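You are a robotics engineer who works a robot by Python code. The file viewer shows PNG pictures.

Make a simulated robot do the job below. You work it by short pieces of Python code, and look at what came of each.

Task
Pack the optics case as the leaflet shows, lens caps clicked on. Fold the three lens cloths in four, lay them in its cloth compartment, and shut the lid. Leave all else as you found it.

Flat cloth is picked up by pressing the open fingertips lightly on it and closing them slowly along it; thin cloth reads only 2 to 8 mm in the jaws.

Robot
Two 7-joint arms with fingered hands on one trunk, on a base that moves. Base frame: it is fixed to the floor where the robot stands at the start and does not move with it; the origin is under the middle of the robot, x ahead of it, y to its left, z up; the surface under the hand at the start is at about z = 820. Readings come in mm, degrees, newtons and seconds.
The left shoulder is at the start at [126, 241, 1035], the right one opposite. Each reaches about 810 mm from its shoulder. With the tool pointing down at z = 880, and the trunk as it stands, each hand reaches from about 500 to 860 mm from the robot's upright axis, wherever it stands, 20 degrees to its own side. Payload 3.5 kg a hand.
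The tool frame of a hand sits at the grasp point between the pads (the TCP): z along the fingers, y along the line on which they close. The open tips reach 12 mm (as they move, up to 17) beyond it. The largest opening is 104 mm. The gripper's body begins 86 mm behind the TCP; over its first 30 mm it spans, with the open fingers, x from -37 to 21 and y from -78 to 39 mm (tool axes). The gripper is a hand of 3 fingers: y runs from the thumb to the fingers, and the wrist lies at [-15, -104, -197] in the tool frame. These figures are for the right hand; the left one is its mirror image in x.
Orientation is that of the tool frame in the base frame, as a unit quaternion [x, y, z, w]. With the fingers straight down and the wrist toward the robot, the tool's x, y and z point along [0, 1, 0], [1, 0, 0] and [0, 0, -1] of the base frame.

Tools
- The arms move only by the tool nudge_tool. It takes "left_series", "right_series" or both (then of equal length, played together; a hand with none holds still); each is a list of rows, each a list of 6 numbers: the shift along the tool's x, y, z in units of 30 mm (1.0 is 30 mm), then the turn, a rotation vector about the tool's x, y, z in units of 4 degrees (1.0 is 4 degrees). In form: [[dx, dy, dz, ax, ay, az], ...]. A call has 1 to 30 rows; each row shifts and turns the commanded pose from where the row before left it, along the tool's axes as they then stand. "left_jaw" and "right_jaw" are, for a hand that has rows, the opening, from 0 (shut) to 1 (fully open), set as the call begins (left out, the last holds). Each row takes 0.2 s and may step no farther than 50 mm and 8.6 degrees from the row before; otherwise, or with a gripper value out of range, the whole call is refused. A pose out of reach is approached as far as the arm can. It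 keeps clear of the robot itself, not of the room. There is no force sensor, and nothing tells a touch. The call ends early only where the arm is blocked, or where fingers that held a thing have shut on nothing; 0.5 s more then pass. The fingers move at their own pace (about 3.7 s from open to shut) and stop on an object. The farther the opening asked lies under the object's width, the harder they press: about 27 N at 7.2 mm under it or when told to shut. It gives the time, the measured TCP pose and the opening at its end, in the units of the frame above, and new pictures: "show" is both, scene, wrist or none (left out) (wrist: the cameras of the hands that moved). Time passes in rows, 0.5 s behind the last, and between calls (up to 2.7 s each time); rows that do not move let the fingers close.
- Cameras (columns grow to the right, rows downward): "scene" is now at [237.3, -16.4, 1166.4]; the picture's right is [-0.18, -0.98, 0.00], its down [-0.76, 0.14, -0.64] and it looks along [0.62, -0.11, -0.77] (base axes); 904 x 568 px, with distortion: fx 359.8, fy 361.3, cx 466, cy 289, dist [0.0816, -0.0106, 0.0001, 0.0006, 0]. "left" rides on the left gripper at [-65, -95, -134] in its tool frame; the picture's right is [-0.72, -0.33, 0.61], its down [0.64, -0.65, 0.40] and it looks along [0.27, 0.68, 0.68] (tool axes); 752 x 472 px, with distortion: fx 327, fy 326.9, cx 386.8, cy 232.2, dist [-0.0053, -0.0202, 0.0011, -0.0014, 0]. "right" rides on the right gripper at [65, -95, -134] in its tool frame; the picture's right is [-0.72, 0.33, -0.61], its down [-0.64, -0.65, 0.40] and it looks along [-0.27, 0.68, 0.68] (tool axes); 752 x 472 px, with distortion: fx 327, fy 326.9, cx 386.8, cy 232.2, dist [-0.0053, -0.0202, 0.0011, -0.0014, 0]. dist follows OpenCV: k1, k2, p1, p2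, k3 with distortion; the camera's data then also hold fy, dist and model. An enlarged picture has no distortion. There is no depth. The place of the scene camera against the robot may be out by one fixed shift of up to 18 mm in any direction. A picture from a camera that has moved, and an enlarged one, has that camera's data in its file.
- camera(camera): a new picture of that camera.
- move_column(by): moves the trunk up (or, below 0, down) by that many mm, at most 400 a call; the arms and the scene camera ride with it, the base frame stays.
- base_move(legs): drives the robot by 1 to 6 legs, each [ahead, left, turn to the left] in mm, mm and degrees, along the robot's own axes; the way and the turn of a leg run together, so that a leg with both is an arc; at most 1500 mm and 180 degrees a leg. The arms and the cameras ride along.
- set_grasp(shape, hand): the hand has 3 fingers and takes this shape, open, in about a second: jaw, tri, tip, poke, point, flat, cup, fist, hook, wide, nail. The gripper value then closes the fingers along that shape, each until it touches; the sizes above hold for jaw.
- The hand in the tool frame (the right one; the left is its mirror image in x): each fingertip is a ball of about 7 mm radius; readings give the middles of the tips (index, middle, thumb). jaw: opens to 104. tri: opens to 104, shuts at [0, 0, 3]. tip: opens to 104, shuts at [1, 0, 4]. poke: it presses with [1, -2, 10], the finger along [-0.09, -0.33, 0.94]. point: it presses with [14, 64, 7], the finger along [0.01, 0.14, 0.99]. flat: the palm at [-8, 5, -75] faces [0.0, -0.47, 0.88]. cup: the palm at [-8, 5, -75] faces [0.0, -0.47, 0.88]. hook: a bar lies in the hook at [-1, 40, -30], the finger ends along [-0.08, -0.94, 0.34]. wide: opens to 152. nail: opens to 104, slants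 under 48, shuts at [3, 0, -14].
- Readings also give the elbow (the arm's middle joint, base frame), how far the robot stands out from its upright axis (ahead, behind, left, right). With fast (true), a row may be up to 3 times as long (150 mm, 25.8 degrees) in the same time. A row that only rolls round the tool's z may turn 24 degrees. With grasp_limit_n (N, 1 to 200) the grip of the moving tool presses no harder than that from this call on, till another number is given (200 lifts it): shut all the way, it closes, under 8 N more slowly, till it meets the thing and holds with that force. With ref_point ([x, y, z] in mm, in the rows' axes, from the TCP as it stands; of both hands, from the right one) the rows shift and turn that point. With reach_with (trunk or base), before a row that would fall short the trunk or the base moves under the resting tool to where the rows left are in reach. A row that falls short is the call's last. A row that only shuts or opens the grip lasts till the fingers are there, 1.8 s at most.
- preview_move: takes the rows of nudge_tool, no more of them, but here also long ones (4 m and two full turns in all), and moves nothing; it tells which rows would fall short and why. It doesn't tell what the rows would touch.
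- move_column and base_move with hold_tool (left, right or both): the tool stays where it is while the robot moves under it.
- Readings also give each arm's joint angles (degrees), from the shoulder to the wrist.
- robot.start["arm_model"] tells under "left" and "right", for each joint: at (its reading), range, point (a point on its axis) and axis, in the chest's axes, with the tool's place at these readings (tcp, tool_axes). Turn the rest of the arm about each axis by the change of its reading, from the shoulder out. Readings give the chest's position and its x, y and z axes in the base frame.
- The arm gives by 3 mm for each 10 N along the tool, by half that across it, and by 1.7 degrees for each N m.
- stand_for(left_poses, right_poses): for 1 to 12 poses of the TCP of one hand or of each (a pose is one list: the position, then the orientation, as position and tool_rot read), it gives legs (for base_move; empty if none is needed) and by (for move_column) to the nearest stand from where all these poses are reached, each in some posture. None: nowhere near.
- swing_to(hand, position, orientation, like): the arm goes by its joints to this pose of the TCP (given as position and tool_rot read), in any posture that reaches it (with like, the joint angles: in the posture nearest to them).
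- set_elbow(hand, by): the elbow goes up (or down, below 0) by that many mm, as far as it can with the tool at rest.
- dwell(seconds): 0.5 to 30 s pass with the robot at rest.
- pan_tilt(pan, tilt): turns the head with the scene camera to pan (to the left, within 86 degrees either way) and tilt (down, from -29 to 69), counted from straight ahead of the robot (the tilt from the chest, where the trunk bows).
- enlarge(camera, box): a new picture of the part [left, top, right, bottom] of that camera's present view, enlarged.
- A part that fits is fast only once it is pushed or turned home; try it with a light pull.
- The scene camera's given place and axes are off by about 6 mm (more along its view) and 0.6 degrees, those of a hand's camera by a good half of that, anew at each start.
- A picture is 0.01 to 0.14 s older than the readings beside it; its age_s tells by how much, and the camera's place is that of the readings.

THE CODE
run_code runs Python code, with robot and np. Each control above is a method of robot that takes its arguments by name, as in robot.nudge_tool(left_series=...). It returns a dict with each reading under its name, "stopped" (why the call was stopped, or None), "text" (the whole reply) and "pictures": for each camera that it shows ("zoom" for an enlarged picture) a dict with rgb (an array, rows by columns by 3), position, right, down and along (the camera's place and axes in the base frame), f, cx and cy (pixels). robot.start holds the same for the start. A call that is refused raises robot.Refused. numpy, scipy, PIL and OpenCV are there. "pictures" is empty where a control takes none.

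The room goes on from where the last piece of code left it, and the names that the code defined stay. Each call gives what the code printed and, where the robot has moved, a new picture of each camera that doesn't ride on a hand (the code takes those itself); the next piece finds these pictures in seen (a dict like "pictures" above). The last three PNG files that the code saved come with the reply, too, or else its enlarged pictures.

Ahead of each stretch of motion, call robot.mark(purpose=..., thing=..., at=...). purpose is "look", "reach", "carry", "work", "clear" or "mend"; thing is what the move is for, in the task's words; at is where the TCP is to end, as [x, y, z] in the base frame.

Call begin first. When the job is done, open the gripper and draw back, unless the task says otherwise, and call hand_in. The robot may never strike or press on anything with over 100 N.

Request:
begin()

```text
The code runs in /workdir/runs/start0.
clock: 0.0
left_position: [478.7, 172.6, 992.1]
left_tool_rot: [0.707, 0.707, -0.001, -0.001]
left_finger_gap: 103.7
left_shape: jaw
left_fingertips: [[-6.0, 57.4, 3.1], [10.9, 58.6, 3.6], [0.4, -59.3, 2.0]]
left_joint angles: [127.5, 49.9, -77.0, 130.1, 81.9, -96.9, 78.4]
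left_elbow: [326.0, 453.0, 1116.0]
right_position: [479.0, -152.6, 980.7]
right_tool_rot: [0.706, 0.708, 0.001, -0.001]
right_finger_gap: 103.5
right_shape: jaw
right_fingertips: [[6.2, 58.2, 3.0], [-10.7, 59.3, 4.6], [0.6, -59.4, 2.3]]
right_joint angles: [124.5, 46.0, -76.1, 130.5, -100.7, 98.2, -97.9]
right_elbow: [343.0, -438.0, 1110.0]
trunk travel left (down, up): [-135.0, 619.0]
robot x, y, heading: [-0.2, -3.7, 0.1]
stands out: [560.0, 240.0, 520.0, 500.0]
chest position: [106.5, -0.0, 1041.1]
chest axes: [[0.9553, 0.0, -0.2958], [0.0, 1.0, 0.0], [0.2958, 0.0, 0.9553]]
head pan, tilt: [-10.3, 50.6]
at 0 s; pictures: scene
```

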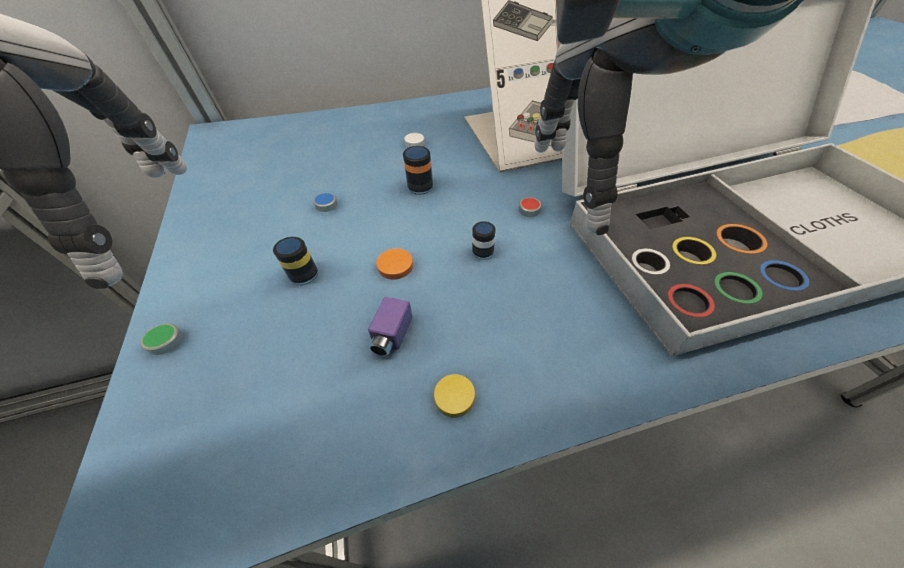

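```python
import numpy as np, cv2, json
from PIL import Image
print(robot.start.keys())
print(robot.start['text'] if 'text' in robot.start else '')
p=robot.start['pictures']['scene']
print({k:v for k,v in p.items() if k!='rgb'})
print(robot.start['arm_model'])
def save(pic,name):
    Image.fromarray(np.asarray(pic['rgb']).astype(np.uint8)).save(name)
r=robot.enlarge(camera='scene',box=[440,0,680,180])
save(r['pictures']['zoom'],'a.png')
l=robot.camera(camera='left'); save(l['pictures']['left'],'l.png')
l=robot.camera(camera='right'); save(l['pictures']['right'],'r.png')
print(l['text'])
```

```text
dict_keys(['stopped', 'text', 'clock', 'left_position', 'left_tool_rot', 'left_finger_gap', 'left_shape', 'left_fingertips', 'left_joint angles', 'left_elbow', 'right_position', 'right_tool_rot', 'right_finger_gap', 'right_shape', 'right_fingertips', 'right_joint angles', 'right_elbow', 'trunk travel left (down, up)', 'robot x, y, heading', 'stands out', 'chest position', 'chest axes', 'head pan, tilt', 'pictures', 'arm_model'])
clock: 0.0
left_position: [478.7, 172.6, 992.1]
left_tool_rot: [0.707, 0.707, -0.001, -0.001]
left_finger_gap: 103.7
left_shape: jaw
left_fingertips: [[-6.0, 57.4, 3.1], [10.9, 58.6, 3.6], [0.4, -59.3, 2.0]]
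left_joint angles: [127.5, 49.9, -77.0, 130.1, 81.9, -96.9, 78.4]
left_elbow: [326.0, 453.0, 1116.0]
right_position: [479.0, -152.6, 980.7]
right_tool_rot: [0.706, 0.708, 0.001, -0.001]
right_finger_gap: 103.5
right_shape: jaw
right_fingertips: [[6.2, 58.2, 3.0], [-10.7, 59.3, 4.6], [0.6, -59.4, 2.3]]
right_joint angles: [124.5, 46.0, -76.1, 130.5, -100.7, 98.2, -97.9]
right_elbow: [343.0, -438.0, 1110.0]
trunk travel left (down, up): [-135.0, 619.0]
robot x, y, heading: [-0.2, -3.7, 0.1]
stands out: [560.0, 240.0, 520.0, 500.0]
chest position: [106.5, -0.0, 1041.1]
chest axes: [[0.9553, 0.0, -0.2958], [0.0, 1.0, 0.0], [0.2958, 0.0, 0.9553]]
head pan, tilt: [-10.3, 50.6]
{'position': array([ 237.3,  -16.4, 1166.4]), 'right': array([-0.1791, -0.9838,  0.    ]), 'down': array([-0.76  ,  0.1383, -0.6351]), 'along': array([ 0.6248, -0.1137, -0.7724]), 'f': 359.8, 'cx': 466.0, 'cy': 289.0, 'fy': 361.3, 'dist': array([ 0.0816, -0.0106,  0.0001,  0.0006,  0.    ]), 'model': 'radial', 'age_s': 0.03}
{'left': {'at': [127.5, 49.92, -77.04, 130.06, 81.92, -96.88, 78.43], 'range': [[-66.0, 170.0], [-23.0, 147.0], [-147.0, 147.0], [2.0, 144.0], [-164.0, 164.0], [-115.0, 115.0], [-172.0, 172.0]], 'point': [[20.0, 173.5, 0.0], [20.0, 240.5, 0.0], [66.2, 309.8, 35.5], [187.1, 453.3, 136.3], [208.5, 371.8, 177.3], [212.2, 187.7, 221.1], [256.8, 187.7, 188.8]], 'axis': [[0.0, -1.0, 0.0], [-0.6087, 0.0, 0.7934], [-0.5108, -0.7652, -0.3919], [0.7293, -0.1444, -0.6687], [-0.0196, 0.9727, -0.2314], [-0.5746, -0.2003, -0.7935], [-0.81, 0.0001, 0.5865]], 'slides': [False, False, False, False, False, False, False], 'tcp': [370.0, 172.6, 63.2], 'tool_axes': [[0.0002, 1.0, 0.0001], [0.9558, -0.0002, 0.2939], [0.2939, 0.0001, -0.9558]]}, 'right': {'at': [124.48, 45.95, -76.09, 130.48, -100.73, 98.22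, -97.92], 'range': [[-66.0, 170.0], [-23.0, 147.0], [-147.0, 147.0], [2.0, 144.0], [-164.0, 164.0], [-115.0, 115.0], [-172.0, 172.0]], 'point': [[20.0, -173.5, 0.0], [20.0, -240.5, 0.0], [71.9, -305.6, 35.6], [205.5, -437.9, 135.8], [222.8, -353.7, 172.9], [215.6, -168.2, 209.9], [260.2, -168.1, 177.7]], 'axis': [[0.0, -1.0, 0.0], [0.5662, 0.0, -0.8243], [0.5731, -0.7187, 0.3937], [-0.692, -0.1671, 0.7023], [-0.0381, 0.9799, 0.1956], [-0.5794, 0.1378, -0.8033], [0.8112, 0.0023, -0.5847]], 'slides': [False, False, False, False, False, False, False], 'tcp': [373.7, -152.6, 52.4], 'tool_axes': [[-0.0019, 1.0, 0.0013], [0.9552, 0.0014, 0.296], [0.296, 0.0018, -0.9552]]}}
taken
at 0 s; pictures: a.png, l.png, r.png
```

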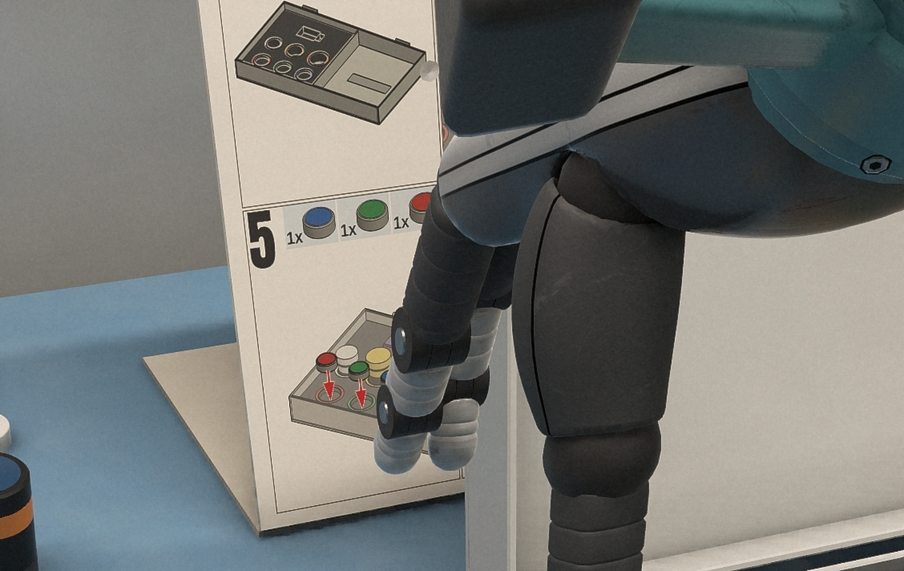

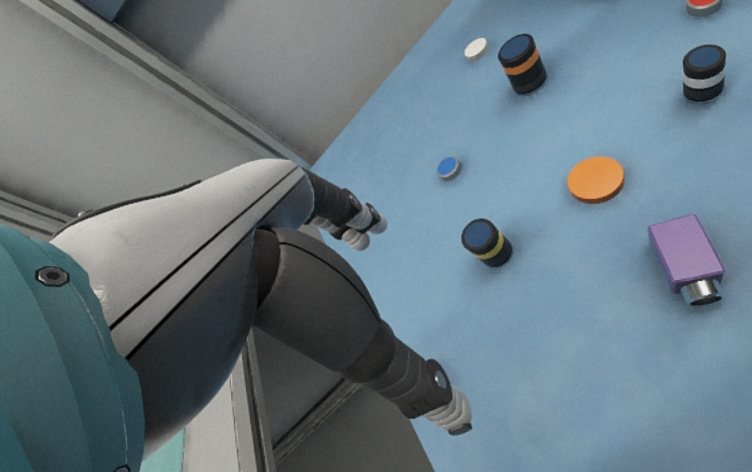

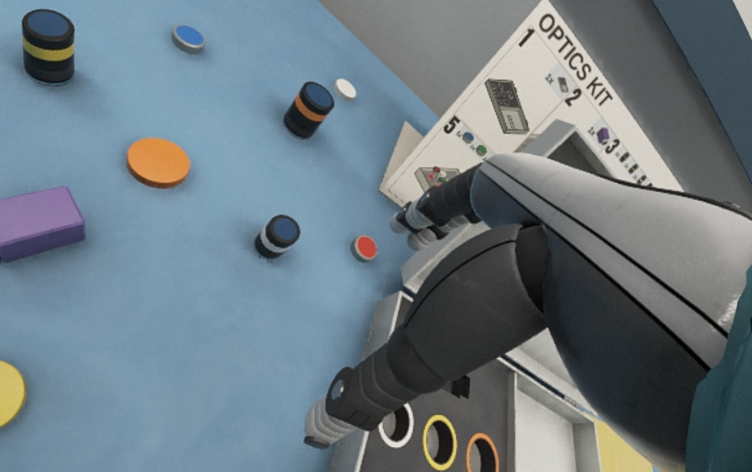

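```python
pics={}
pics['s0']=robot.start['pictures']['scene']
pics['l0']=robot.camera(camera='left')['pictures']['left']
pics['r0']=robot.camera(camera='right')['pictures']['right']
robot.mark(purpose='look',thing='leaflet and cloths',at=[479,-152.6,980.7])
r=robot.pan_tilt(pan=-40,tilt=30)
print(r['text'])
pics['s1']=r['pictures']['scene']
```

```text
clock: 1.4
left_position: [478.7, 172.6, 992.1]
left_tool_rot: [0.707, 0.707, -0.001, -0.001]
left_finger_gap: 103.7
left_shape: jaw
left_fingertips: [[-6.0, 57.4, 3.1], [10.9, 58.6, 3.6], [0.4, -59.3, 2.0]]
left_joint angles: [127.5, 49.9, -77.0, 130.1, 81.9, -96.9, 78.4]
left_elbow: [326.0, 453.0, 1116.0]
right_position: [479.0, -152.6, 980.7]
right_tool_rot: [0.706, 0.708, 0.001, -0.001]
right_finger_gap: 103.5
right_shape: jaw
right_fingertips: [[6.2, 58.2, 3.0], [-10.7, 59.3, 4.6], [0.6, -59.4, 2.3]]
right_joint angles: [124.5, 45.9, -76.1, 130.5, -100.7, 98.2, -97.9]
right_elbow: [343.0, -438.0, 1110.0]
trunk travel left (down, up): [-135.0, 619.0]
robot x, y, heading: [-0.2, -3.7, 0.1]
stands out: [560.0, 240.0, 520.0, 500.0]
chest position: [106.5, -0.0, 1041.1]
chest axes: [[0.9553, 0.0, -0.2958], [0.0, 1.0, 0.0], [0.2958, 0.0, 0.9553]]
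head pan, tilt: [-39.9, 30.0]
at 1 s; pictures: scene
```

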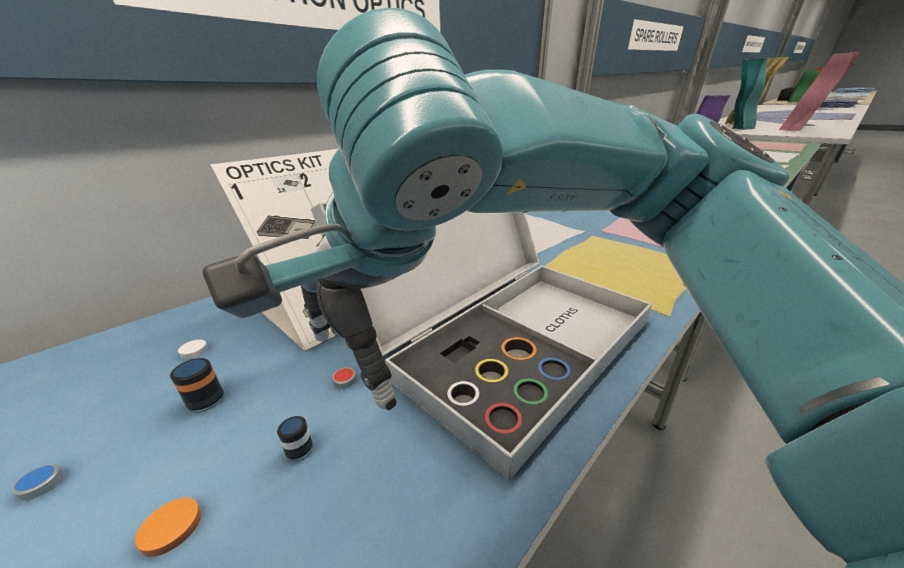

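```python
from scipy.spatial.transform import Rotation as Rot
np.set_printoptions(precision=1,suppress=True,linewidth=160)
def ray(pic,u,v):
    fx=pic['f']; fy=pic.get('fy',fx)
    d=pic.get('dist',None)
    if d is not None and np.any(np.asarray(d)!=0):
        K=np.array([[fx,0,pic['cx']],[0,fy,pic['cy']],[0,0,1.]])
        pt=cv2.undistortPointsIter(np.array([[[u,v]]],float),K,np.asarray(d,float),None,None,(3,50,1e-9))[0,0]
    else:
        pt=((u-pic['cx'])/fx,(v-pic['cy'])/fy)
    w=np.asarray(pic['right'])*pt[0]+np.asarray(pic['down'])*pt[1]+np.asarray(pic['along'])
    return np.asarray(pic['position'],float),w/np.linalg.norm(w)
def onz(pic,u,v,z):
    o,w=ray(pic,u,v); return o+w*(z-o[2])/w[2]
def proj(pic,P):
    P=np.atleast_2d(np.asarray(P,float))-np.asarray(pic['position'])
    x=P@np.asarray(pic['right']);y=P@np.asarray(pic['down']);z=P@np.asarray(pic['along'])
    x=x/z;y=y/z
    d=pic.get('dist',None)
    if d is not None:
        k1,k2,p1,p2,k3=d; r2=x*x+y*y; f=1+k1*r2+k2*r2**2+k3*r2**3
        x,y=x*f+2*p1*x*y+p2*(r2+2*x*x), y*f+p1*(r2+2*y*y)+2*p2*x*y
    return np.stack([x*pic['f']+pic['cx'],y*pic.get('fy',pic['f'])+pic['cy']],1)
def tri(obs):
    A=np.zeros((3,3));b=np.zeros(3);rs=[]
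    for pic,u,v in obs:
        o,w=ray(pic,u,v);M=np.eye(3)-np.outer(w,w);A+=M;b+=M@o;rs.append((o,M))
    P=np.linalg.solve(A,b)
    return P,[round(float(np.linalg.norm(M@(P-o))),1) for o,M in rs]
s0,s1,l0,r0=pics['s0'],pics['s1'],pics['l0'],pics['r0']
print('orange cap',tri([(s0,394,261),(l0,596,178),(r0,158,160)]))
print('ylens top',tri([(s0,289,246),(l0,480,236),(r0,48,22)]))
print('olens top',tri([(s0,416,153),(l0,517,46),(r0,317,95)]))
print('wlens top',tri([(s0,483,229),(l0,705,57),(r0,284,229)]))
print('red',tri([(s0,530,204),(r0,366,246)]))
print('blue',tri([(s0,324,199),(l0,448,166),(r0,189,36)]))
print('wcap',tri([(s0,414,137),(l0,475,47),(r0,346,88)]))
print('white ring',tri([(s0,651,261),(r0,394,422)]))
print('yellow ring',tri([(s0,694,250),(r0,440,442)]))
for n,(u,v,z) in dict(green=(159,335,832),ycap=(454,393,828),caseFLbottom=(676,357,820),caseFLtop=(691,335,860),caseBLtop=(578,201,860),caseBRtop=(832,143,860),leafL=(500,170,820),tblFL=(190,124,820),tblN=(250,567,820),tblN2=(903,347,820),tblL=(50,567,820)).items():
    print(n,onz(s0,u,v,z))
for n,(u,v,z) in dict(caseFR=(650,305,860),caseFL=(512,455,860),caseBR=(541,266,860),y1=(592,237,820),y2=(668,316,820),y3=(690,288,820),w1=(584,232,820),w2=(527,214,820),p=(603,229,820)).items():
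    print(n,onz(s1,u,v,z))
```

```text
orange cap (array([549.1,  17.5, 842.9]), [7.4, 4.6, 5.1])
ylens top (array([551.8, 123.6, 884.2]), [6.4, 5.2, 2.7])
olens top (array([706. , -30.2, 888.2]), [7.6, 3.9, 4.4])
wlens top (array([555.5, -95. , 870.2]), [7.6, 4.4, 5.5])
red (array([ 583.1, -162.5,  885.4]), [2.4, 2.4])
blue (array([685.5, 105.7, 844.1]), [7.1, 3.9, 4.4])
wcap (array([843.2, -34.3, 836.9]), [8.9, 4.2, 5.4])
white ring (array([ 460.4, -248.9,  893.5]), [0.8, 0.8])
yellow ring (array([ 468.2, -300.1,  891.7]), [1.0, 1.0])
green [504.3 260.5 832. ]
ycap [384.  -31.1 828. ]
caseFLbottom [ 387.  -268.4  820. ]
caseFLtop [ 389.4 -266.1  860. ]
caseBLtop [ 609.5 -238.6  860. ]
caseBRtop [ 663.1 -646.3  860. ]
leafL [ 762.  -170.2  820. ]
tblFL [994.1 362.8 820. ]
tblN [286.5 136.4 820. ]
tblN2 [ 362.4 -492.8  820. ]
tblL [317.7 273.1 820. ]
caseFR [ 440.5 -663.   860. ]
caseFL [ 390.5 -266.8  860. ]
caseBR [ 660.6 -638.9  860. ]
y1 [ 737.6 -953.9  820. ]
y2 [ 426.  -719.9  820. ]
y3 [ 445.7 -857.7  820. ]
w1 [ 774.4 -970.1  820. ]
w2 [ 990.5 -968.6  820. ]
p [  752.6 -1031.5   820. ]
at 1 s; pictures: none, as the robot has not moved
```

```python
r=robot.enlarge(camera='right',box=[400,0,700,200]); save(r['pictures']['zoom'],'a.png')
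r=robot.enlarge(camera='scene',box=[190,130,400,360]); save(r['pictures']['zoom'],'b.png')
r=robot.enlarge(camera='scene',box=[370,200,710,480]); save(r['pictures']['zoom'],'c.png')
print({k:v for k,v in r['pictures']['zoom'].items() if k!='rgb'},r['pictures']['zoom']['rgb'].shape)
print(tri([(s1,211,164),(r0,545,0)]))
```

```text
{'position': array([ 232.3,  -71.3, 1203.2]), 'right': array([-0.6, -0.8,  0. ]), 'down': array([-0.4,  0.3, -0.9]), 'along': array([ 0.7, -0.6, -0.5]), 'f': 750.4, 'cx': 305.6, 'cy': 183.2, 'age_s': 0.052} (571, 904, 3)
(array([ 951.1, -154.7, 1079. ]), [0.9, 0.9])
at 1 s; pictures: a.png, b.png, c.png
```

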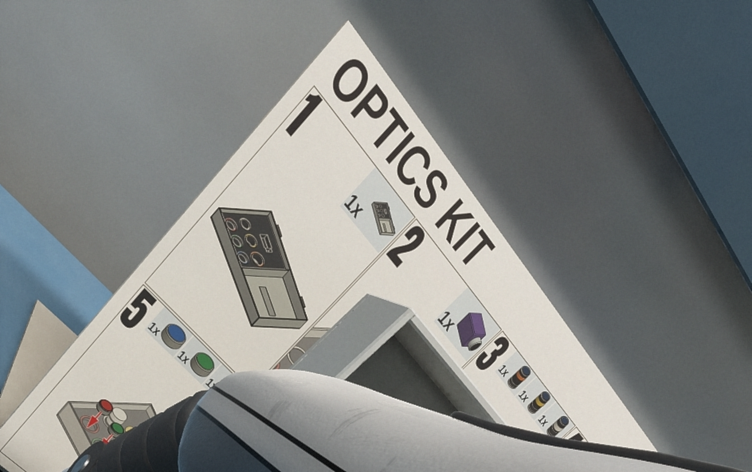

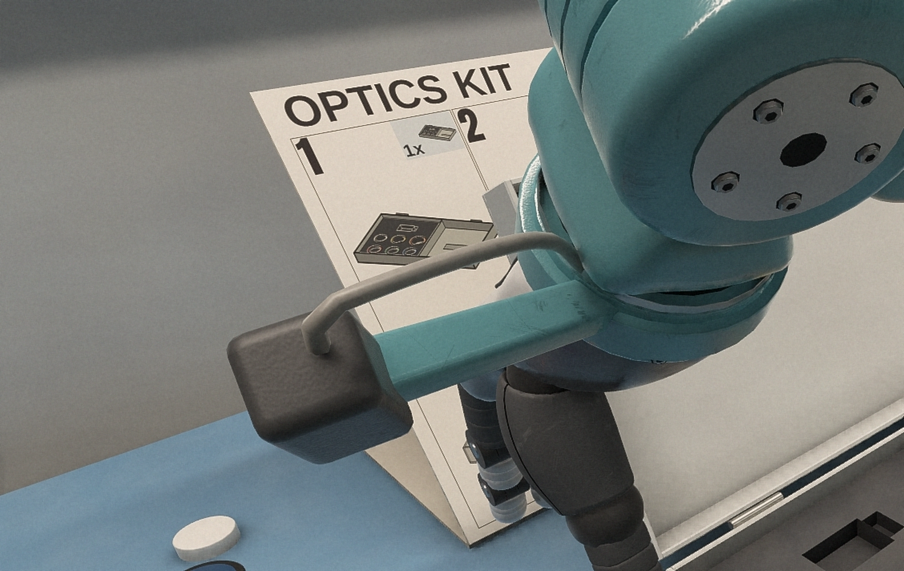

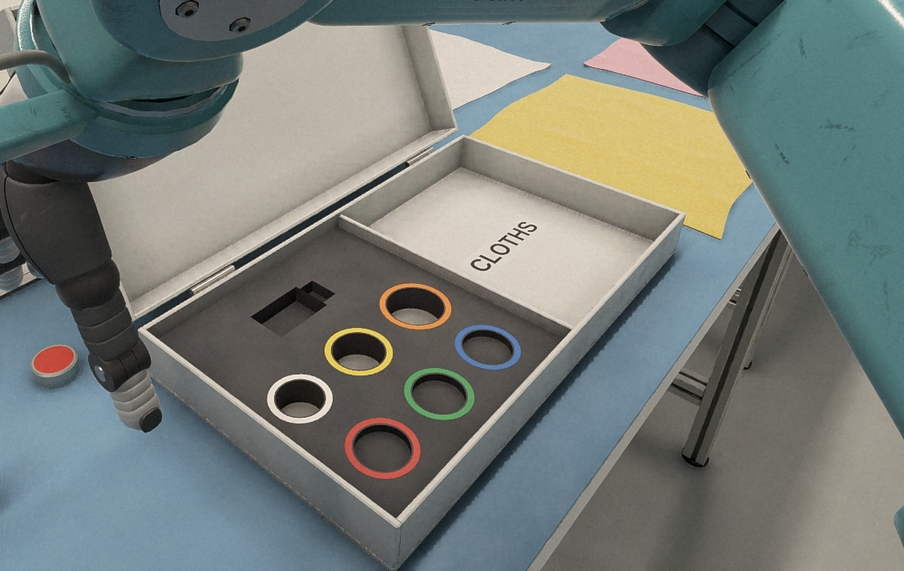

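```python
robot.mark(purpose='look',thing='leaflet',at=[479,-152.6,980.7])
r=robot.move_column(by=400,hold_tool='both')
print(r['text'])
r=robot.pan_tilt(pan=-28,tilt=46)
print(r['text'])
pics['s2']=r['pictures']['scene']
print({k:v for k,v in pics['s2'].items() if k!='rgb'})
```

```text
clock: 8.1
left_position: [478.6, 172.8, 991.8]
left_tool_rot: [0.707, 0.707, -0.001, -0.001]
left_finger_gap: 103.7
left_shape: jaw
left_fingertips: [[-6.0, 57.4, 3.1], [10.9, 58.6, 3.6], [0.4, -59.3, 2.0]]
left_joint angles: [69.2, 36.7, -109.4, 95.7, 23.3, -54.3, 92.3]
left_elbow: [262.0, 399.0, 1334.0]
right_position: [478.6, -152.5, 980.2]
right_tool_rot: [0.707, 0.707, 0.001, -0.002]
right_finger_gap: 103.7
right_shape: jaw
right_fingertips: [[6.2, 58.2, 3.0], [-10.7, 59.3, 4.6], [0.6, -59.4, 2.3]]
right_joint angles: [67.2, 33.1, -108.7, 92.9, -157.7, 55.1, -86.6]
right_elbow: [267.0, -382.0, 1322.0]
trunk travel left (down, up): [-535.0, 219.0]
robot x, y, heading: [-0.2, -3.7, 0.1]
stands out: [560.0, 240.0, 470.0, 460.0]
chest position: [5.3, 0.0, 1438.6]
chest axes: [[0.9999, 0.0, -0.0151], [0.0, 1.0, 0.0], [0.0151, 0.0, 0.9999]]
head pan, tilt: [-39.9, 30.0]
clock: 9.3
left_position: [478.6, 172.6, 991.9]
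left_tool_rot: [0.707, 0.707, -0.001, -0.001]
left_finger_gap: 103.7
left_shape: jaw
left_fingertips: [[-6.0, 57.4, 3.1], [10.9, 58.6, 3.6], [0.4, -59.3, 2.0]]
left_joint angles: [69.2, 36.7, -109.4, 95.8, 23.3, -54.4, 92.3]
left_elbow: [262.0, 399.0, 1334.0]
right_position: [478.8, -152.7, 980.4]
right_tool_rot: [0.707, 0.707, 0.001, -0.002]
right_finger_gap: 103.7
right_shape: jaw
right_fingertips: [[6.2, 58.2, 3.0], [-10.7, 59.3, 4.6], [0.6, -59.4, 2.3]]
right_joint angles: [67.2, 33.1, -108.7, 92.9, -157.6, 55.1, -86.6]
right_elbow: [267.0, -382.0, 1323.0]
trunk travel left (down, up): [-535.0, 219.0]
robot x, y, heading: [-0.2, -3.7, 0.1]
stands out: [560.0, 240.0, 470.0, 460.0]
chest position: [5.4, 0.0, 1438.7]
chest axes: [[0.9999, 0.0, -0.0151], [0.0, 1.0, 0.0], [0.0151, 0.0, 0.9999]]
head pan, tilt: [-28.0, 46.0]
{'position': array([ 102.7,  -45.5, 1578.9]), 'right': array([-0.5, -0.9,  0. ]), 'down': array([-0.6,  0.3, -0.7]), 'along': array([ 0.6, -0.3, -0.7]), 'f': 359.8, 'cx': 466.0, 'cy': 289.0, 'fy': 361.3, 'dist': array([ 0.1, -0. ,  0. ,  0. ,  0. ]), 'model': 'radial', 'age_s': 0.05}
at 9 s; pictures: scene
```

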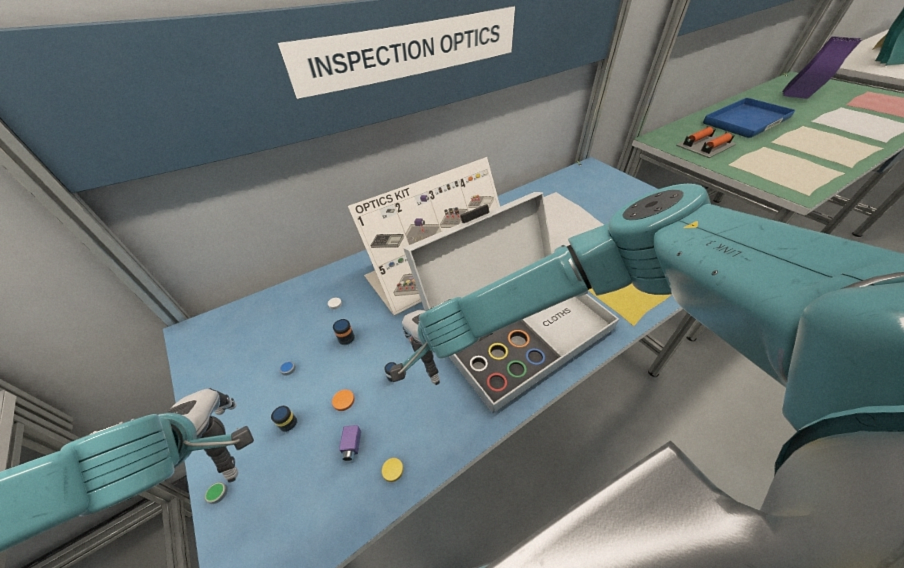

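```python
r=robot.enlarge(camera='scene',box=[345,150,510,260]); save(r['pictures']['zoom'],'a.png'); pics['s2_leaf']=r['pictures']['zoom']
r=robot.enlarge(camera='scene',box=[400,165,510,240]); save(r['pictures']['zoom'],'b.png')
r=robot.enlarge(camera='scene',box=[360,235,480,320]); save(r['pictures']['zoom'],'c.png')
```

```text
at 9 s; pictures: a.png, b.png, c.png
```

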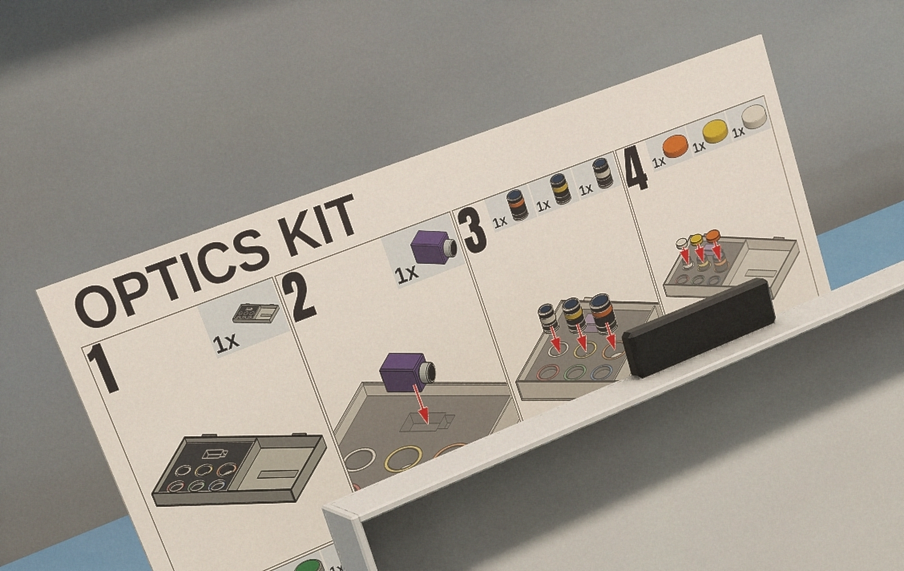

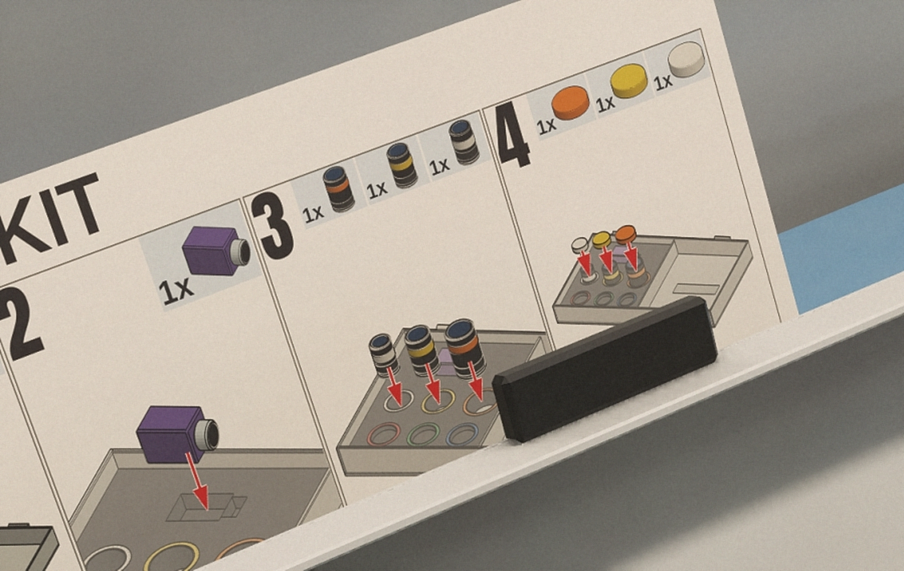

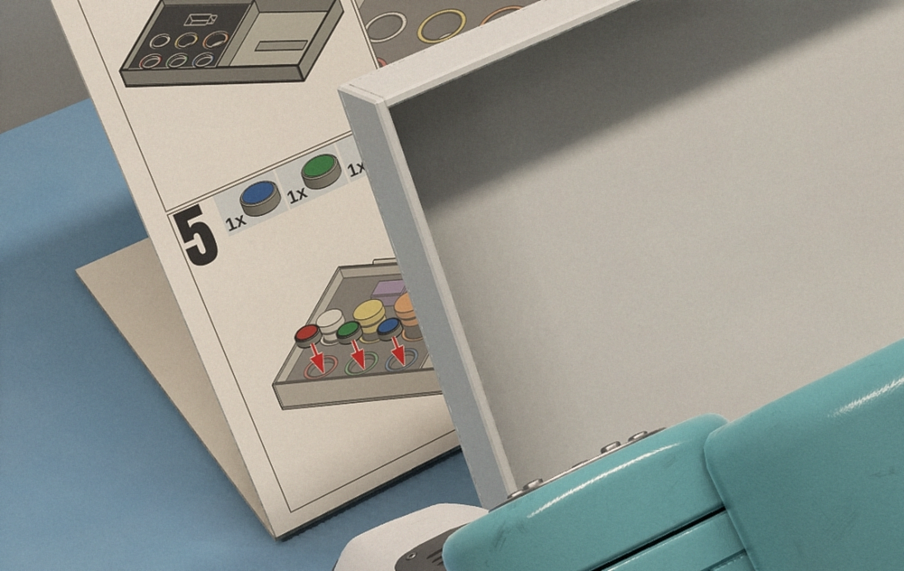

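```python
def zoom(cam,box,name=None):
    z=robot.enlarge(camera=cam,box=[int(round(b)) for b in box])['pictures']['zoom']
    if name: save(z,name)
    return z
pics['s2_case']=zoom('scene',[440,300,640,420],'a.png')
pics['s2_p1']=zoom('scene',[250,280,450,410],'b.png')
pics['s2_p2']=zoom('scene',[190,380,420,520],'c.png')
```

```text
at 9 s; pictures: a.png, b.png, c.png
```

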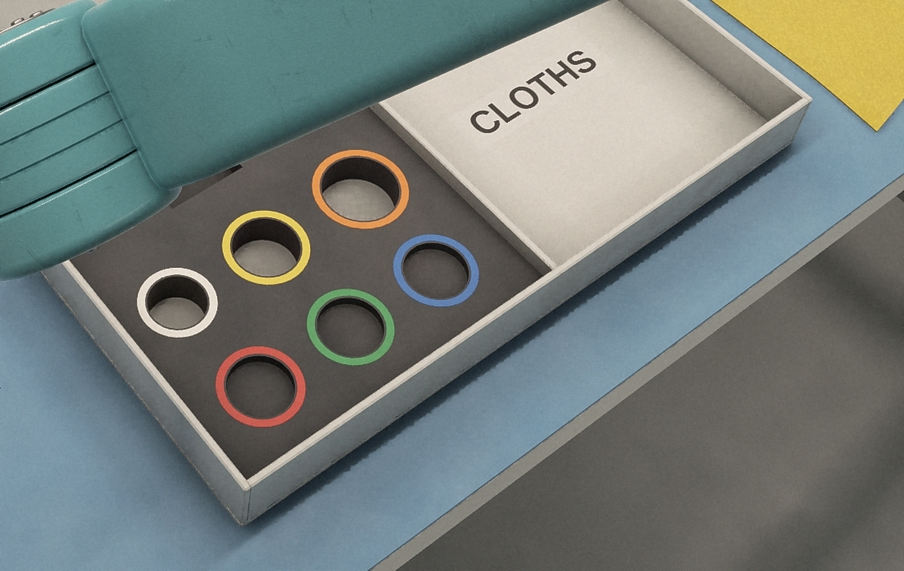

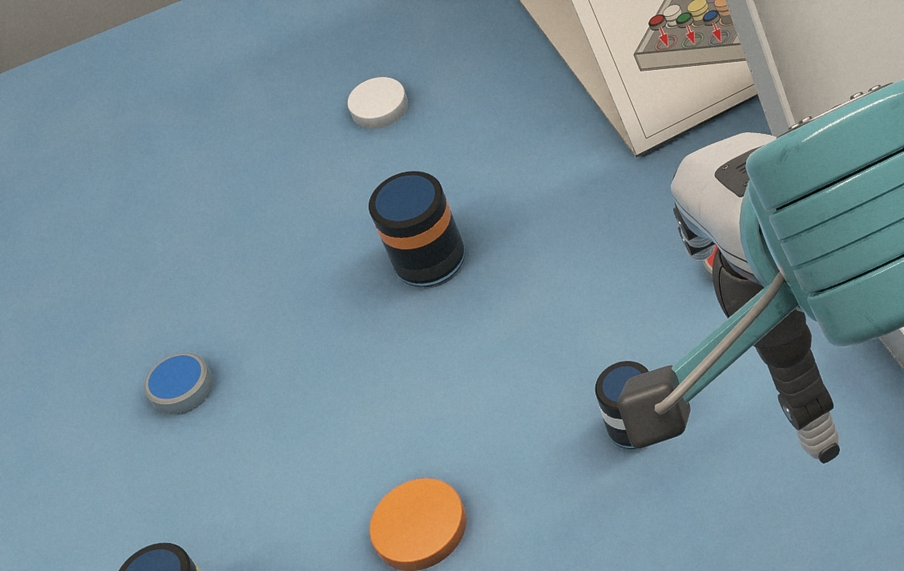

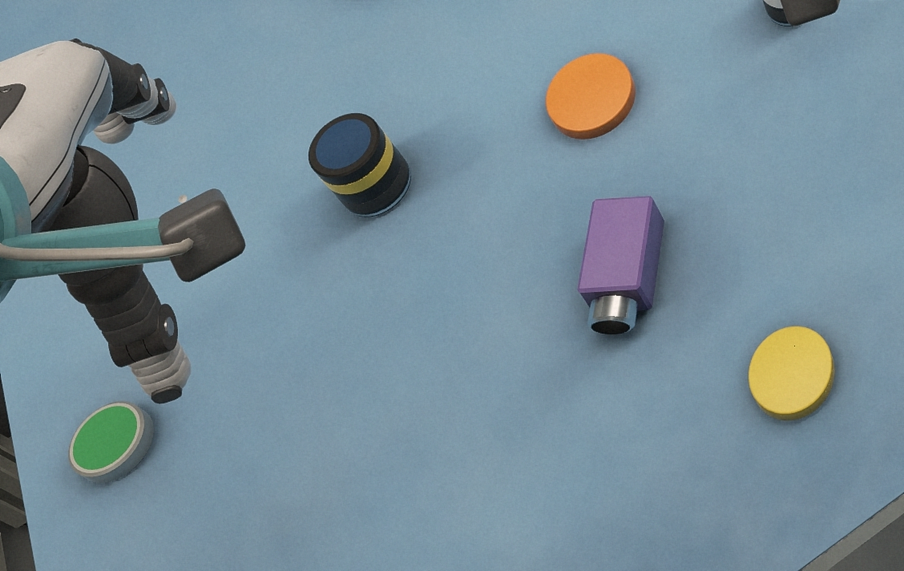

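```python
pics['l0_a']=zoom('left',[420,0,752,210],'a.png')
pics['l0_b']=zoom('left',[430,130,752,330],'b.png')
pics['r0_a']=zoom('right',[0,0,400,260],'c.png')
pics['r0_b']=zoom('right',[0,150,420,440])
pics['r0_c']=zoom('right',[290,330,520,472])
```

```text
at 9 s; pictures: a.png, b.png, c.png
```

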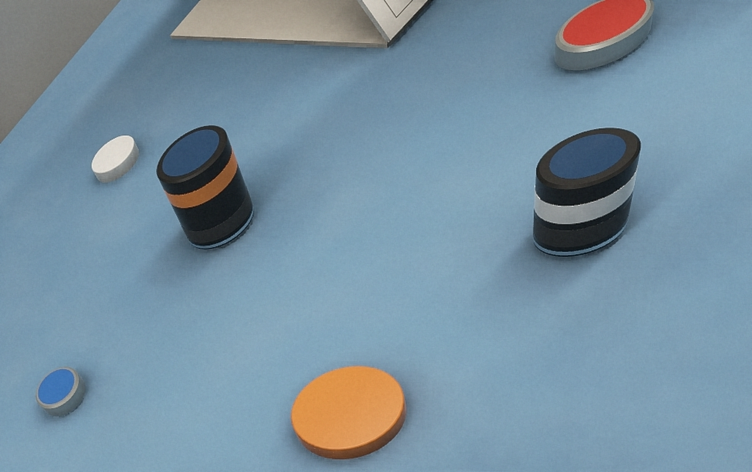

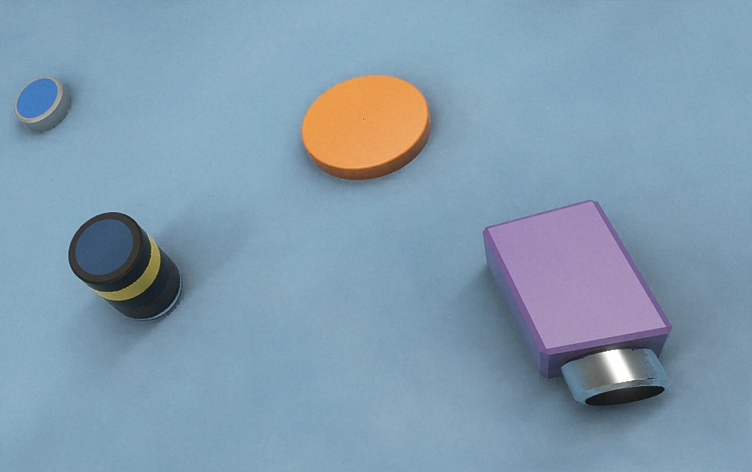

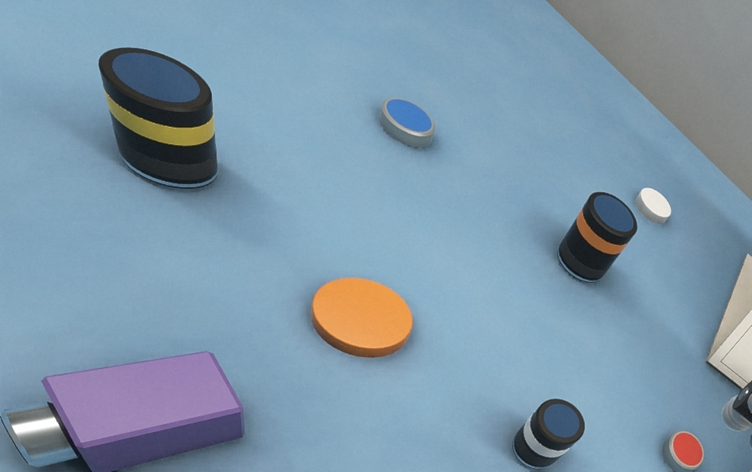

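```python
from scipy.optimize import least_squares
from scipy import ndimage as ndi
def rays(pic,uv):
    uv=np.asarray(uv,float).reshape(-1,2)
    fx=pic['f']; fy=pic.get('fy',fx); d=pic.get('dist',None)
    if d is not None and np.any(np.asarray(d)!=0):
        K=np.array([[fx,0,pic['cx']],[0,fy,pic['cy']],[0,0,1.]])
        pt=cv2.undistortPointsIter(uv.reshape(-1,1,2),K,np.asarray(d,float),None,None,(3,50,1e-9))[:,0]
    else: pt=np.stack([(uv[:,0]-pic['cx'])/fx,(uv[:,1]-pic['cy'])/fy],1)
    return np.asarray(pic['position'],float),pt[:,:1]*np.asarray(pic['right'])+pt[:,1:]*np.asarray(pic['down'])+np.asarray(pic['along'])
def onzs(pic,uv,z):
    o,w=rays(pic,uv); return o+w*((z-o[2])/w[:,2])[:,None]
def fitcirc(P):
    P=np.asarray(P)[:,:2]
    A=np.c_[2*P,np.ones(len(P))]; s=np.linalg.lstsq(A,(P**2).sum(1),rcond=None)[0]
    x0=[s[0],s[1],np.sqrt(s[2]+s[0]**2+s[1]**2)]
    f=lambda x:np.hypot(P[:,0]-x[0],P[:,1]-x[1])-x[2]
    r=least_squares(f,x0,loss='soft_l1',f_scale=0.2)
    return r.x,np.median(np.abs(f(r.x)))
def seg(pic,u,v,tol=14,wl=0.5):
    lab=cv2.cvtColor(cv2.GaussianBlur(np.asarray(pic['rgb']).astype(np.uint8),(0,0),0.7),cv2.COLOR_RGB2LAB).astype(float)
    u=int(round(u));v=int(round(v))
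    c=np.median(lab[max(v-1,0):v+2,max(u-1,0):u+2].reshape(-1,3),0)
    d=np.sqrt((((lab-c)*[wl,1,1])**2).sum(2))
    L,n=ndi.label(d<tol); return ndi.binary_fill_holes(L==L[v,u])
def contour(m):
    cs,_=cv2.findContours(m.astype(np.uint8),cv2.RETR_EXTERNAL,cv2.CHAIN_APPROX_NONE)
    return max(cs,key=len)[:,0,:].astype(float)
def disc(pic,u,v,z,tol=14,wl=0.5):
    c=contour(seg(pic,u,v,tol,wl)); x,e=fitcirc(onzs(pic,c,z))
    return proj(pic,[x[0],x[1],z])[0],x,e
OBS=[]  # (camera, pic, name, u, v, sigma_px)
Z0=dict(ocap=840,ycap=840,wcap=840,olens=888,ylens=882,wlens=872,blue=842,green=842,red=842,hW=852,hY=852,hO=852,hR=852,hG=852,hB=852)
def add(cam,pn,name,u,v,tol=14,wl=0.5):
    pic=pics[pn]
    uv,x,e=disc(pic,u,v,Z0[name],tol,wl)
    print(pn,name,uv,x,round(e,2))
    OBS.append((cam,pn,name,uv[0],uv[1]))
for a in [('s2_p1','wcap',377,98,10,1),('s2_p1','olens',406,198),('s2_p1','blue',176,377),('s2_p1','ocap',416,518,9,1),('s2_p2','ylens',343,145),('s2_p2','ocap',589,92,9,1),('s2_p2','ycap',791,370,9,1),('s2_p2','green',106,437),
  ('s2_case','hW',177,271,25),('s2_case','hY',266,214,25),('s2_case','hO',358,153,25),('s2_case','hR',260,351,25),('s2_case','hG',349,292,25),('s2_case','hB',434,238,20),
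  ('s0','wcap',414,137,14,1),('s0','olens',416,152),('s0','blue',324,199),('s0','ocap',394,261,10,1),('s0','ylens',289,245),('s0','ycap',454,392,10,1),('s0','green',159,335),('s0','red',530,204),('s0','wlens',483,228),
  ('s0','hW',651,249,35),('s0','hY',694,238,30),('s0','hO',740,226,30),('s0','hR',690,285,25),('s0','hG',737,273,25),('s0','hB',783,262,20)]:
    add('scene',*a)
for a in [('l0_a','wcap',114,155,10,1),('l0_a','olens',192,154),('l0_a','wlens',588,156),('l0_a','blue',57,387),('l0_a','ocap',347,406,10,1),('l0_b','ylens',105,245),('l0_b','ocap',365,122,10,1),('l0_b','blue',36,100)]:
    add('left',*a)
for a in [('r0_a','ylens',155,77),('r0_a','blue',408,114),('r0_a','ocap',362,312,10,1),('r0_a','olens',613,213),('r0_a','wcap',655,202,10,1),('r0_a','wlens',561,419),('r0_a','red',687,447)]:
    add('right',*a)
save(pics['r0_b'],'a.png');save(pics['r0_c'],'b.png')
```

```text
s2_p1 wcap [375.5  97.2] [857.2 -39.5  16.2] 0.16
s2_p1 olens [404.7 197.4] [726.8 -35.8  15.8] 0.12
s2_p1 blue [174.2 376.4] [705.7 104.5  12.7] 0.12
s2_p1 ocap [415.5 518.8] [565.6  12.7  21.4] 0.27
s2_p2 ylens [342.9 143.2] [568.7 123.8  12.7] 0.11
s2_p2 ocap [588.4  91.1] [565.5  12.6  21.4] 0.14
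s2_p2 ycap [789.9 368.7] [380.7 -34.2  18.5] 0.13
s2_p2 green [104.6 437.1] [499.  252.3  12.8] 0.1
s2_case hW [176.9 301.6] [ 496.6 -288.4   20.3] 0.12
s2_case hY [265.8 246.5] [ 503.9 -346.    22.7] 0.12
s2_case hO [360. 188.] [ 512.2 -410.7   25.8] 0.13
s2_case hR [260.2 385.5] [ 435.7 -300.9   21.8] 0.12
s2_case hG [350.2 325.9] [ 443.1 -358.6   21.8] 0.12
s2_case hB [435.4 269.4] [ 450.4 -416.2   21.9] 0.14
s0 wcap [413.8 137.8] [853.5 -35.5  14.2] 0.66
s0 olens [416.  151.7] [724.5 -32.4  16.4] 0.64
s0 blue [323.7 198.1] [702.7 107.5  11.5] 0.47
s0 ocap [394.1 260.8] [562.2  15.8  19.5] 0.38
s0 ylens [287.7 244.8] [565.3 125.8  13. ] 0.4
s0 ycap [454.  392.8] [379.  -30.7  17.6] 0.24
s0 green [157.9 335.4] [496.  253.1  11.8] 0.3
s0 red [529.7 203.4] [ 639.2 -182.6   10.5] 0.35
s0 wlens [483.6 227.2] [567.8 -98.6  10.8] 0.47
s0 hW [650.3 260.5] [ 495.4 -285.    21.2] 0.32
s0 hY [693.5 249.5] [ 503.  -342.7   23.3] 0.4
s0 hO [741.1 237.6] [ 511.1 -407.7   28.2] 0.59
s0 hR [690.4 299.2] [ 434.6 -297.4   22.7] 0.32
s0 hG [737.7 286.4] [ 442.  -355.4   23.5] 0.46
s0 hB [783.5 274.2] [ 449.5 -413.    23.6] 0.38
l0_a wcap [111.9 153.8] [831.6 -28.8  15.3] 0.21
l0_a olens [189.4 152.5] [702.9 -24.6  15.1] 0.17
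l0_a wlens [586.1 155.9] [552.8 -88.5   9.9] 0.08
l0_a blue [ 55.3 386. ] [685.6 109.8  12.2] 0.19
l0_a ocap [344.2 406.8] [550.1  21.4  20.7] 0.13
l0_b ylens [102.8 246.2] [552.1 128.   12.1] 0.09
l0_b ocap [361.3 120.9] [550.2  21.2  20.8] 0.13
l0_b blue [36.3 97.5] [685.9 109.6  12.2] 0.15
r0_a ylens [157.3  77.3] [551.  122.9  12.3] 0.12
r0_a blue [409.2 115. ] [684.9 105.3  12.2] 0.19
r0_a ocap [364.5 312.4] [547.   15.9  20.9] 0.2
r0_a olens [613.9 212.8] [702.3 -33.1  15.2] 0.21
r0_a wcap [655.7 202. ] [829.  -36.6  14.8] 0.29
r0_a wlens [561.4 420.1] [549.6 -97.1  10. ] 0.15
r0_a red [687.3 448.7] [ 619.1 -180.    11.7] 0.19
at 9 s; pictures: a.png, b.png
```

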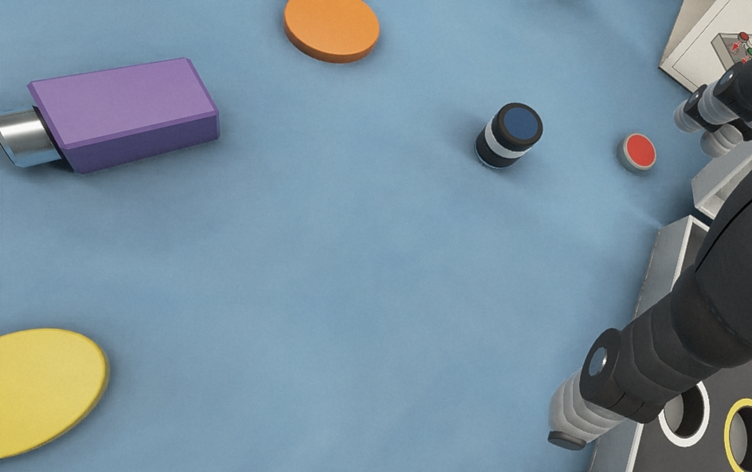

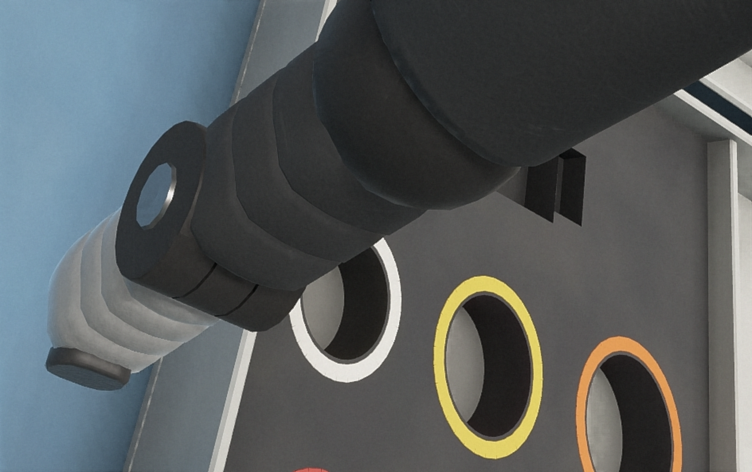

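```python
add('right','r0_c','hY',485,283,25)
add('right','r0_b','wlens',521,123); add('right','r0_b','red',640,150)
CAL={'scene':np.zeros(9),'left':np.zeros(6),'right':np.zeros(6)}
def corr(pic,cam,c=None):
    c=CAL[cam] if c is None else c
    R=np.c_[pic['right'],pic['down'],pic['along']]
    U,_,Vt=np.linalg.svd(R);R=U@Vt
    pos=np.asarray(pic['position'],float)+R@c[:3]
    if cam=='scene': pos=pos+c[6:9]
    R2=R@Rot.from_rotvec(np.radians(c[3:6])).as_matrix()
    q=dict(pic);q.update(position=pos,right=R2[:,0],down=R2[:,1],along=R2[:,2]);return q
PTS={}
SAMEZ=[['hW','hY','hO','hR','hG','hB'],['blue','green','red']]
def bundle(verbose=True,use=None):
    global PTS
    obs=[o for o in OBS if use is None or use(o)]
    names=sorted({o[2] for o in obs})
    init={}
    for n in names:
        o=[x for x in obs if x[2]==n]
        if n in PTS: init[n]=PTS[n]
        elif n in Z0: init[n]=onz(corr(pics[o[0][1]],o[0][0]),o[0][3],o[0][4],Z0[n])
        else: init[n]=tri([(corr(pics[x[1]],x[0]),x[3],x[4]) for x in o])[0]
    x0=np.r_[CAL['scene'],CAL['left'],CAL['right'],np.concatenate([init[n] for n in names])]
    sig=np.r_[[4]*3,[.4]*3,[10]*3,[2]*3,[.25]*3,[2]*3,[.25]*3]
    pns=sorted({(o[0],o[1]) for o in obs})
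    def f(x,det=False):
        cal={'scene':x[:9],'left':x[9:15],'right':x[15:21]}
        P={n:x[21+3*i:24+3*i] for i,n in enumerate(names)}
        cp={pn:corr(pics[pn],cam,cal[cam]) for cam,pn in pns}
        res=[]
        for o in obs:
            pic=cp[o[1]]
            e=(proj(pic,P[o[2]])[0]-[o[3],o[4]])
            dep=(P[o[2]]-pic['position'])@pic['along']
            emm=e/pic['f']*dep
            s=np.sqrt(0.4**2+(0.6*dep/pic['f'])**2+(dep*0.0007)**2)*(o[5] if len(o)>5 else 1)
            res.append(emm if det else emm/s)
        if det: return res
        res=list(np.concatenate(res))+list(x[:21]/sig)
        for g in SAMEZ:
            g=[n for n in g if n in P]
            if len(g)>1:
                m=np.mean([P[n][2] for n in g]); res+=[(P[n][2]-m)/0.1 for n in g]
        for n in names:
            if n in Z0: res.append((P[n][2]-Z0[n])/30)
        return np.array(res)
    r=least_squares(f,x0,loss='soft_l1',f_scale=2)
    x=r.x; CAL.update(scene=x[:9],left=x[9:15],right=x[15:21])
    cov=np.linalg.inv(r.jac.T@r.jac); sd=np.sqrt(np.diag(cov))
    for i,n in enumerate(names):
        PTS[n]=x[21+3*i:24+3*i]
        if verbose: print(n,PTS[n],'sd',sd[21+3*i:24+3*i])
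    with np.printoptions(precision=2):
        print(CAL); 
    res=f(x,True)
    print('rms',np.sqrt(np.mean(np.square(res))))
    for o,e in zip(obs,res):
        if np.linalg.norm(e)>1.2: print('  ',o[1],o[2],e)
bundle()
```

```text
r0_c hY [489.4 363.4] [ 483.1 -335.9   22.3] 0.1
r0_b wlens [520.8 122.7] [549.8 -97.1  10.1] 0.13
r0_b red [640.4 150. ] [ 619.3 -180.1   11.6] 0.19
blue [694.8 109.5 833.1] sd [2.4 2.  2.3]
green [487.9 259.1 833.1] sd [2.3 2.1 2.3]
hB [ 434.6 -410.7  846.6] sd [2.5 2.2 2.2]
hG [ 427.5 -353.4  846.6] sd [2.4 2.1 2.2]
hO [ 496.  -405.2  846.6] sd [2.6 2.2 2.2]
hR [ 420.4 -295.8  846.6] sd [2.3 2.  2.2]
hW [ 481.1 -283.4  846.6] sd [2.4 2.  2.2]
hY [ 488.1 -340.8  846.6] sd [2.3 2.1 2.2]
ocap [554.3  17.7 830.4] sd [2.  1.8 2.2]
olens [716.2 -31.6 878.4] sd [2.5 1.9 2.3]
red [ 628.7 -183.3  833.1] sd [2.4 2.  2.3]
wcap [847.1 -35.3 829.6] sd [3.2 2.1 2.7]
wlens [558.5 -98.3 861.8] sd [2.1 1.7 2.3]
ycap [368.  -29.2 830.6] sd [ 5.1  1.9 12.1]
ylens [558.6 129.2 872. ] sd [2.1 1.8 2.2]
{'scene': array([ 0.69,  1.83, -1.07, -0.35, -0.05,  0.22, -9.43,  0.87, -3.06]), 'left': array([-1.3 ,  0.41, -2.87,  0.  ,  0.14,  0.12]), 'right': array([ 0.05, -0.19,  3.04,  0.12,  0.1 , -0.14])}
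rms 0.1975645282928976
at 9 s; pictures: none, as the robot has not moved
```

```python
CAM={}
for k in pics: CAM[k]={'s':'scene','l':'left','r':'right'}[k[0]]
def C(pn): return corr(pics[pn],{'s':'scene','l':'left','r':'right'}[pn[0]])
def T(*obs):
    return tri([(C(pn),u,v) for pn,u,v in obs])
pc=[T(('s2_p2',594,199),('l0_b',487,228),('r0_b',187,58)),T(('s2_p2',651,197),('l0_b',593,202),('r0_b',213,112)),T(('s2_p2',642,289),('l0_b',667,327),('r0_b',64,149)),T(('s2_p2',581,290),('l0_b',545,349),('r0_b',32,83))]
for p in pc: print(p)
P=np.array([p[0] for p in pc]); print(P.mean(0),[np.linalg.norm(P[i]-P[(i+1)%4]) for i in range(4)])
ax=(P[2]+P[3]-P[0]-P[1]);print('nose dir',np.degrees(np.arctan2(ax[1],ax[0])))
# case
print('FL top',onz(C('s2_case'),247,487,858),'FL bot',onz(C('s2_case'),245,526,820))
print('FR top',onz(C('s2_case'),812,99,858),'FR bot',onz(C('s2_case'),795,143,820))
print(T(('s2_case',247,487),('s0',690,336),('s1',512,456)))
print(T(('s2_case',812,99),('s1',651,305)))
print(T(('r0_b',691,215),('s0',577,201),('s1',386,357)))
print('lid TL',T(('s2_leaf',323,507),('r0',551,121)))
def overlay(pn,curves,name,scale=1,crop=None):
    pic=C(pn) if isinstance(pn,str) else pn
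    im=np.asarray(pic['rgb']).astype(np.uint8).copy()
    o=np.zeros(2)
    if crop is not None: im=im[crop[1]:crop[3],crop[0]:crop[2]].copy(); o=np.array(crop[:2])
    if scale!=1: im=cv2.resize(im,None,fx=scale,fy=scale,interpolation=cv2.INTER_CUBIC)
    for c in curves:
        c=np.atleast_2d(c)
        if np.any((c-pic['position'])@pic['along']<5): continue
        uv=((proj(pic,c)-o+0.5)*scale-0.5)
        if np.abs(uv).max()>2e4: continue
        if len(uv)==1: cv2.circle(im,tuple(int(round(a)) for a in uv[0]),2,(255,0,255),-1)
        else: cv2.polylines(im,[np.round(uv*16).astype(np.int32)],False,(255,0,255),1,cv2.LINE_AA,4)
    Image.fromarray(im).save(name)
def circ(c,r,z=None,n=64):
    t=np.linspace(0,2*np.pi,n+1); z=c[2] if z is None else z
    return np.c_[c[0]+r*np.cos(t),c[1]+r*np.sin(t),np.full(n+1,z)]
cur=[]
for n,rr in dict(olens=20,ylens=17,wlens=14,ocap=22,ycap=19,wcap=16,blue=16,green=16,red=16).items():
    cur+= [circ(PTS[n],rr),circ(PTS[n],rr,820)]
overlay('r0_a',cur,'a.png',2)
overlay('l0_a',cur,'b.png',2)
cur=[]
for n,rr in dict(hO=21.5,hY=18.5,hW=15.5,hR=17.5,hG=17.5,hB=17.5).items():
    cur+= [circ(PTS[n],rr)]
overlay('s2_case',cur,'c.png',2,[100,120,520,450])
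```

```text
(array([482.5,  28.7, 850.9]), [0.1, 0.1, 0.1])
(array([470.5,   4.1, 850.3]), [0.6, 0.5, 0.6])
(array([431.1,  21.5, 847.9]), [1.6, 1.6, 1.0])
(array([443. ,  46.8, 850. ]), [1.0, 0.8, 0.5])
[456.8  25.3 849.8] [np.float64(27.450706963725267), np.float64(43.11389396926617), np.float64(28.043449111475418), np.float64(43.4120419202672)]
nose dir 155.81503300427147
FL top [ 373.8 -259.4  858. ] FL bot [ 372.3 -259.8  820. ]
FR top [ 421.3 -654.4  858. ] FR bot [ 419.3 -654.8  820. ]
(array([ 373.1, -258.7,  860.5]), [0.3, 1.1, 1.4])
(array([ 425.4, -660. ,  851.5]), [1.1, 1.1])
(array([ 590.7, -232.8,  860. ]), [1.0, 1.5, 2.5])
lid TL (array([ 723.3, -217.1, 1041. ]), [0.4, 0.4])
at 9 s; pictures: a.png, b.png, c.png
```

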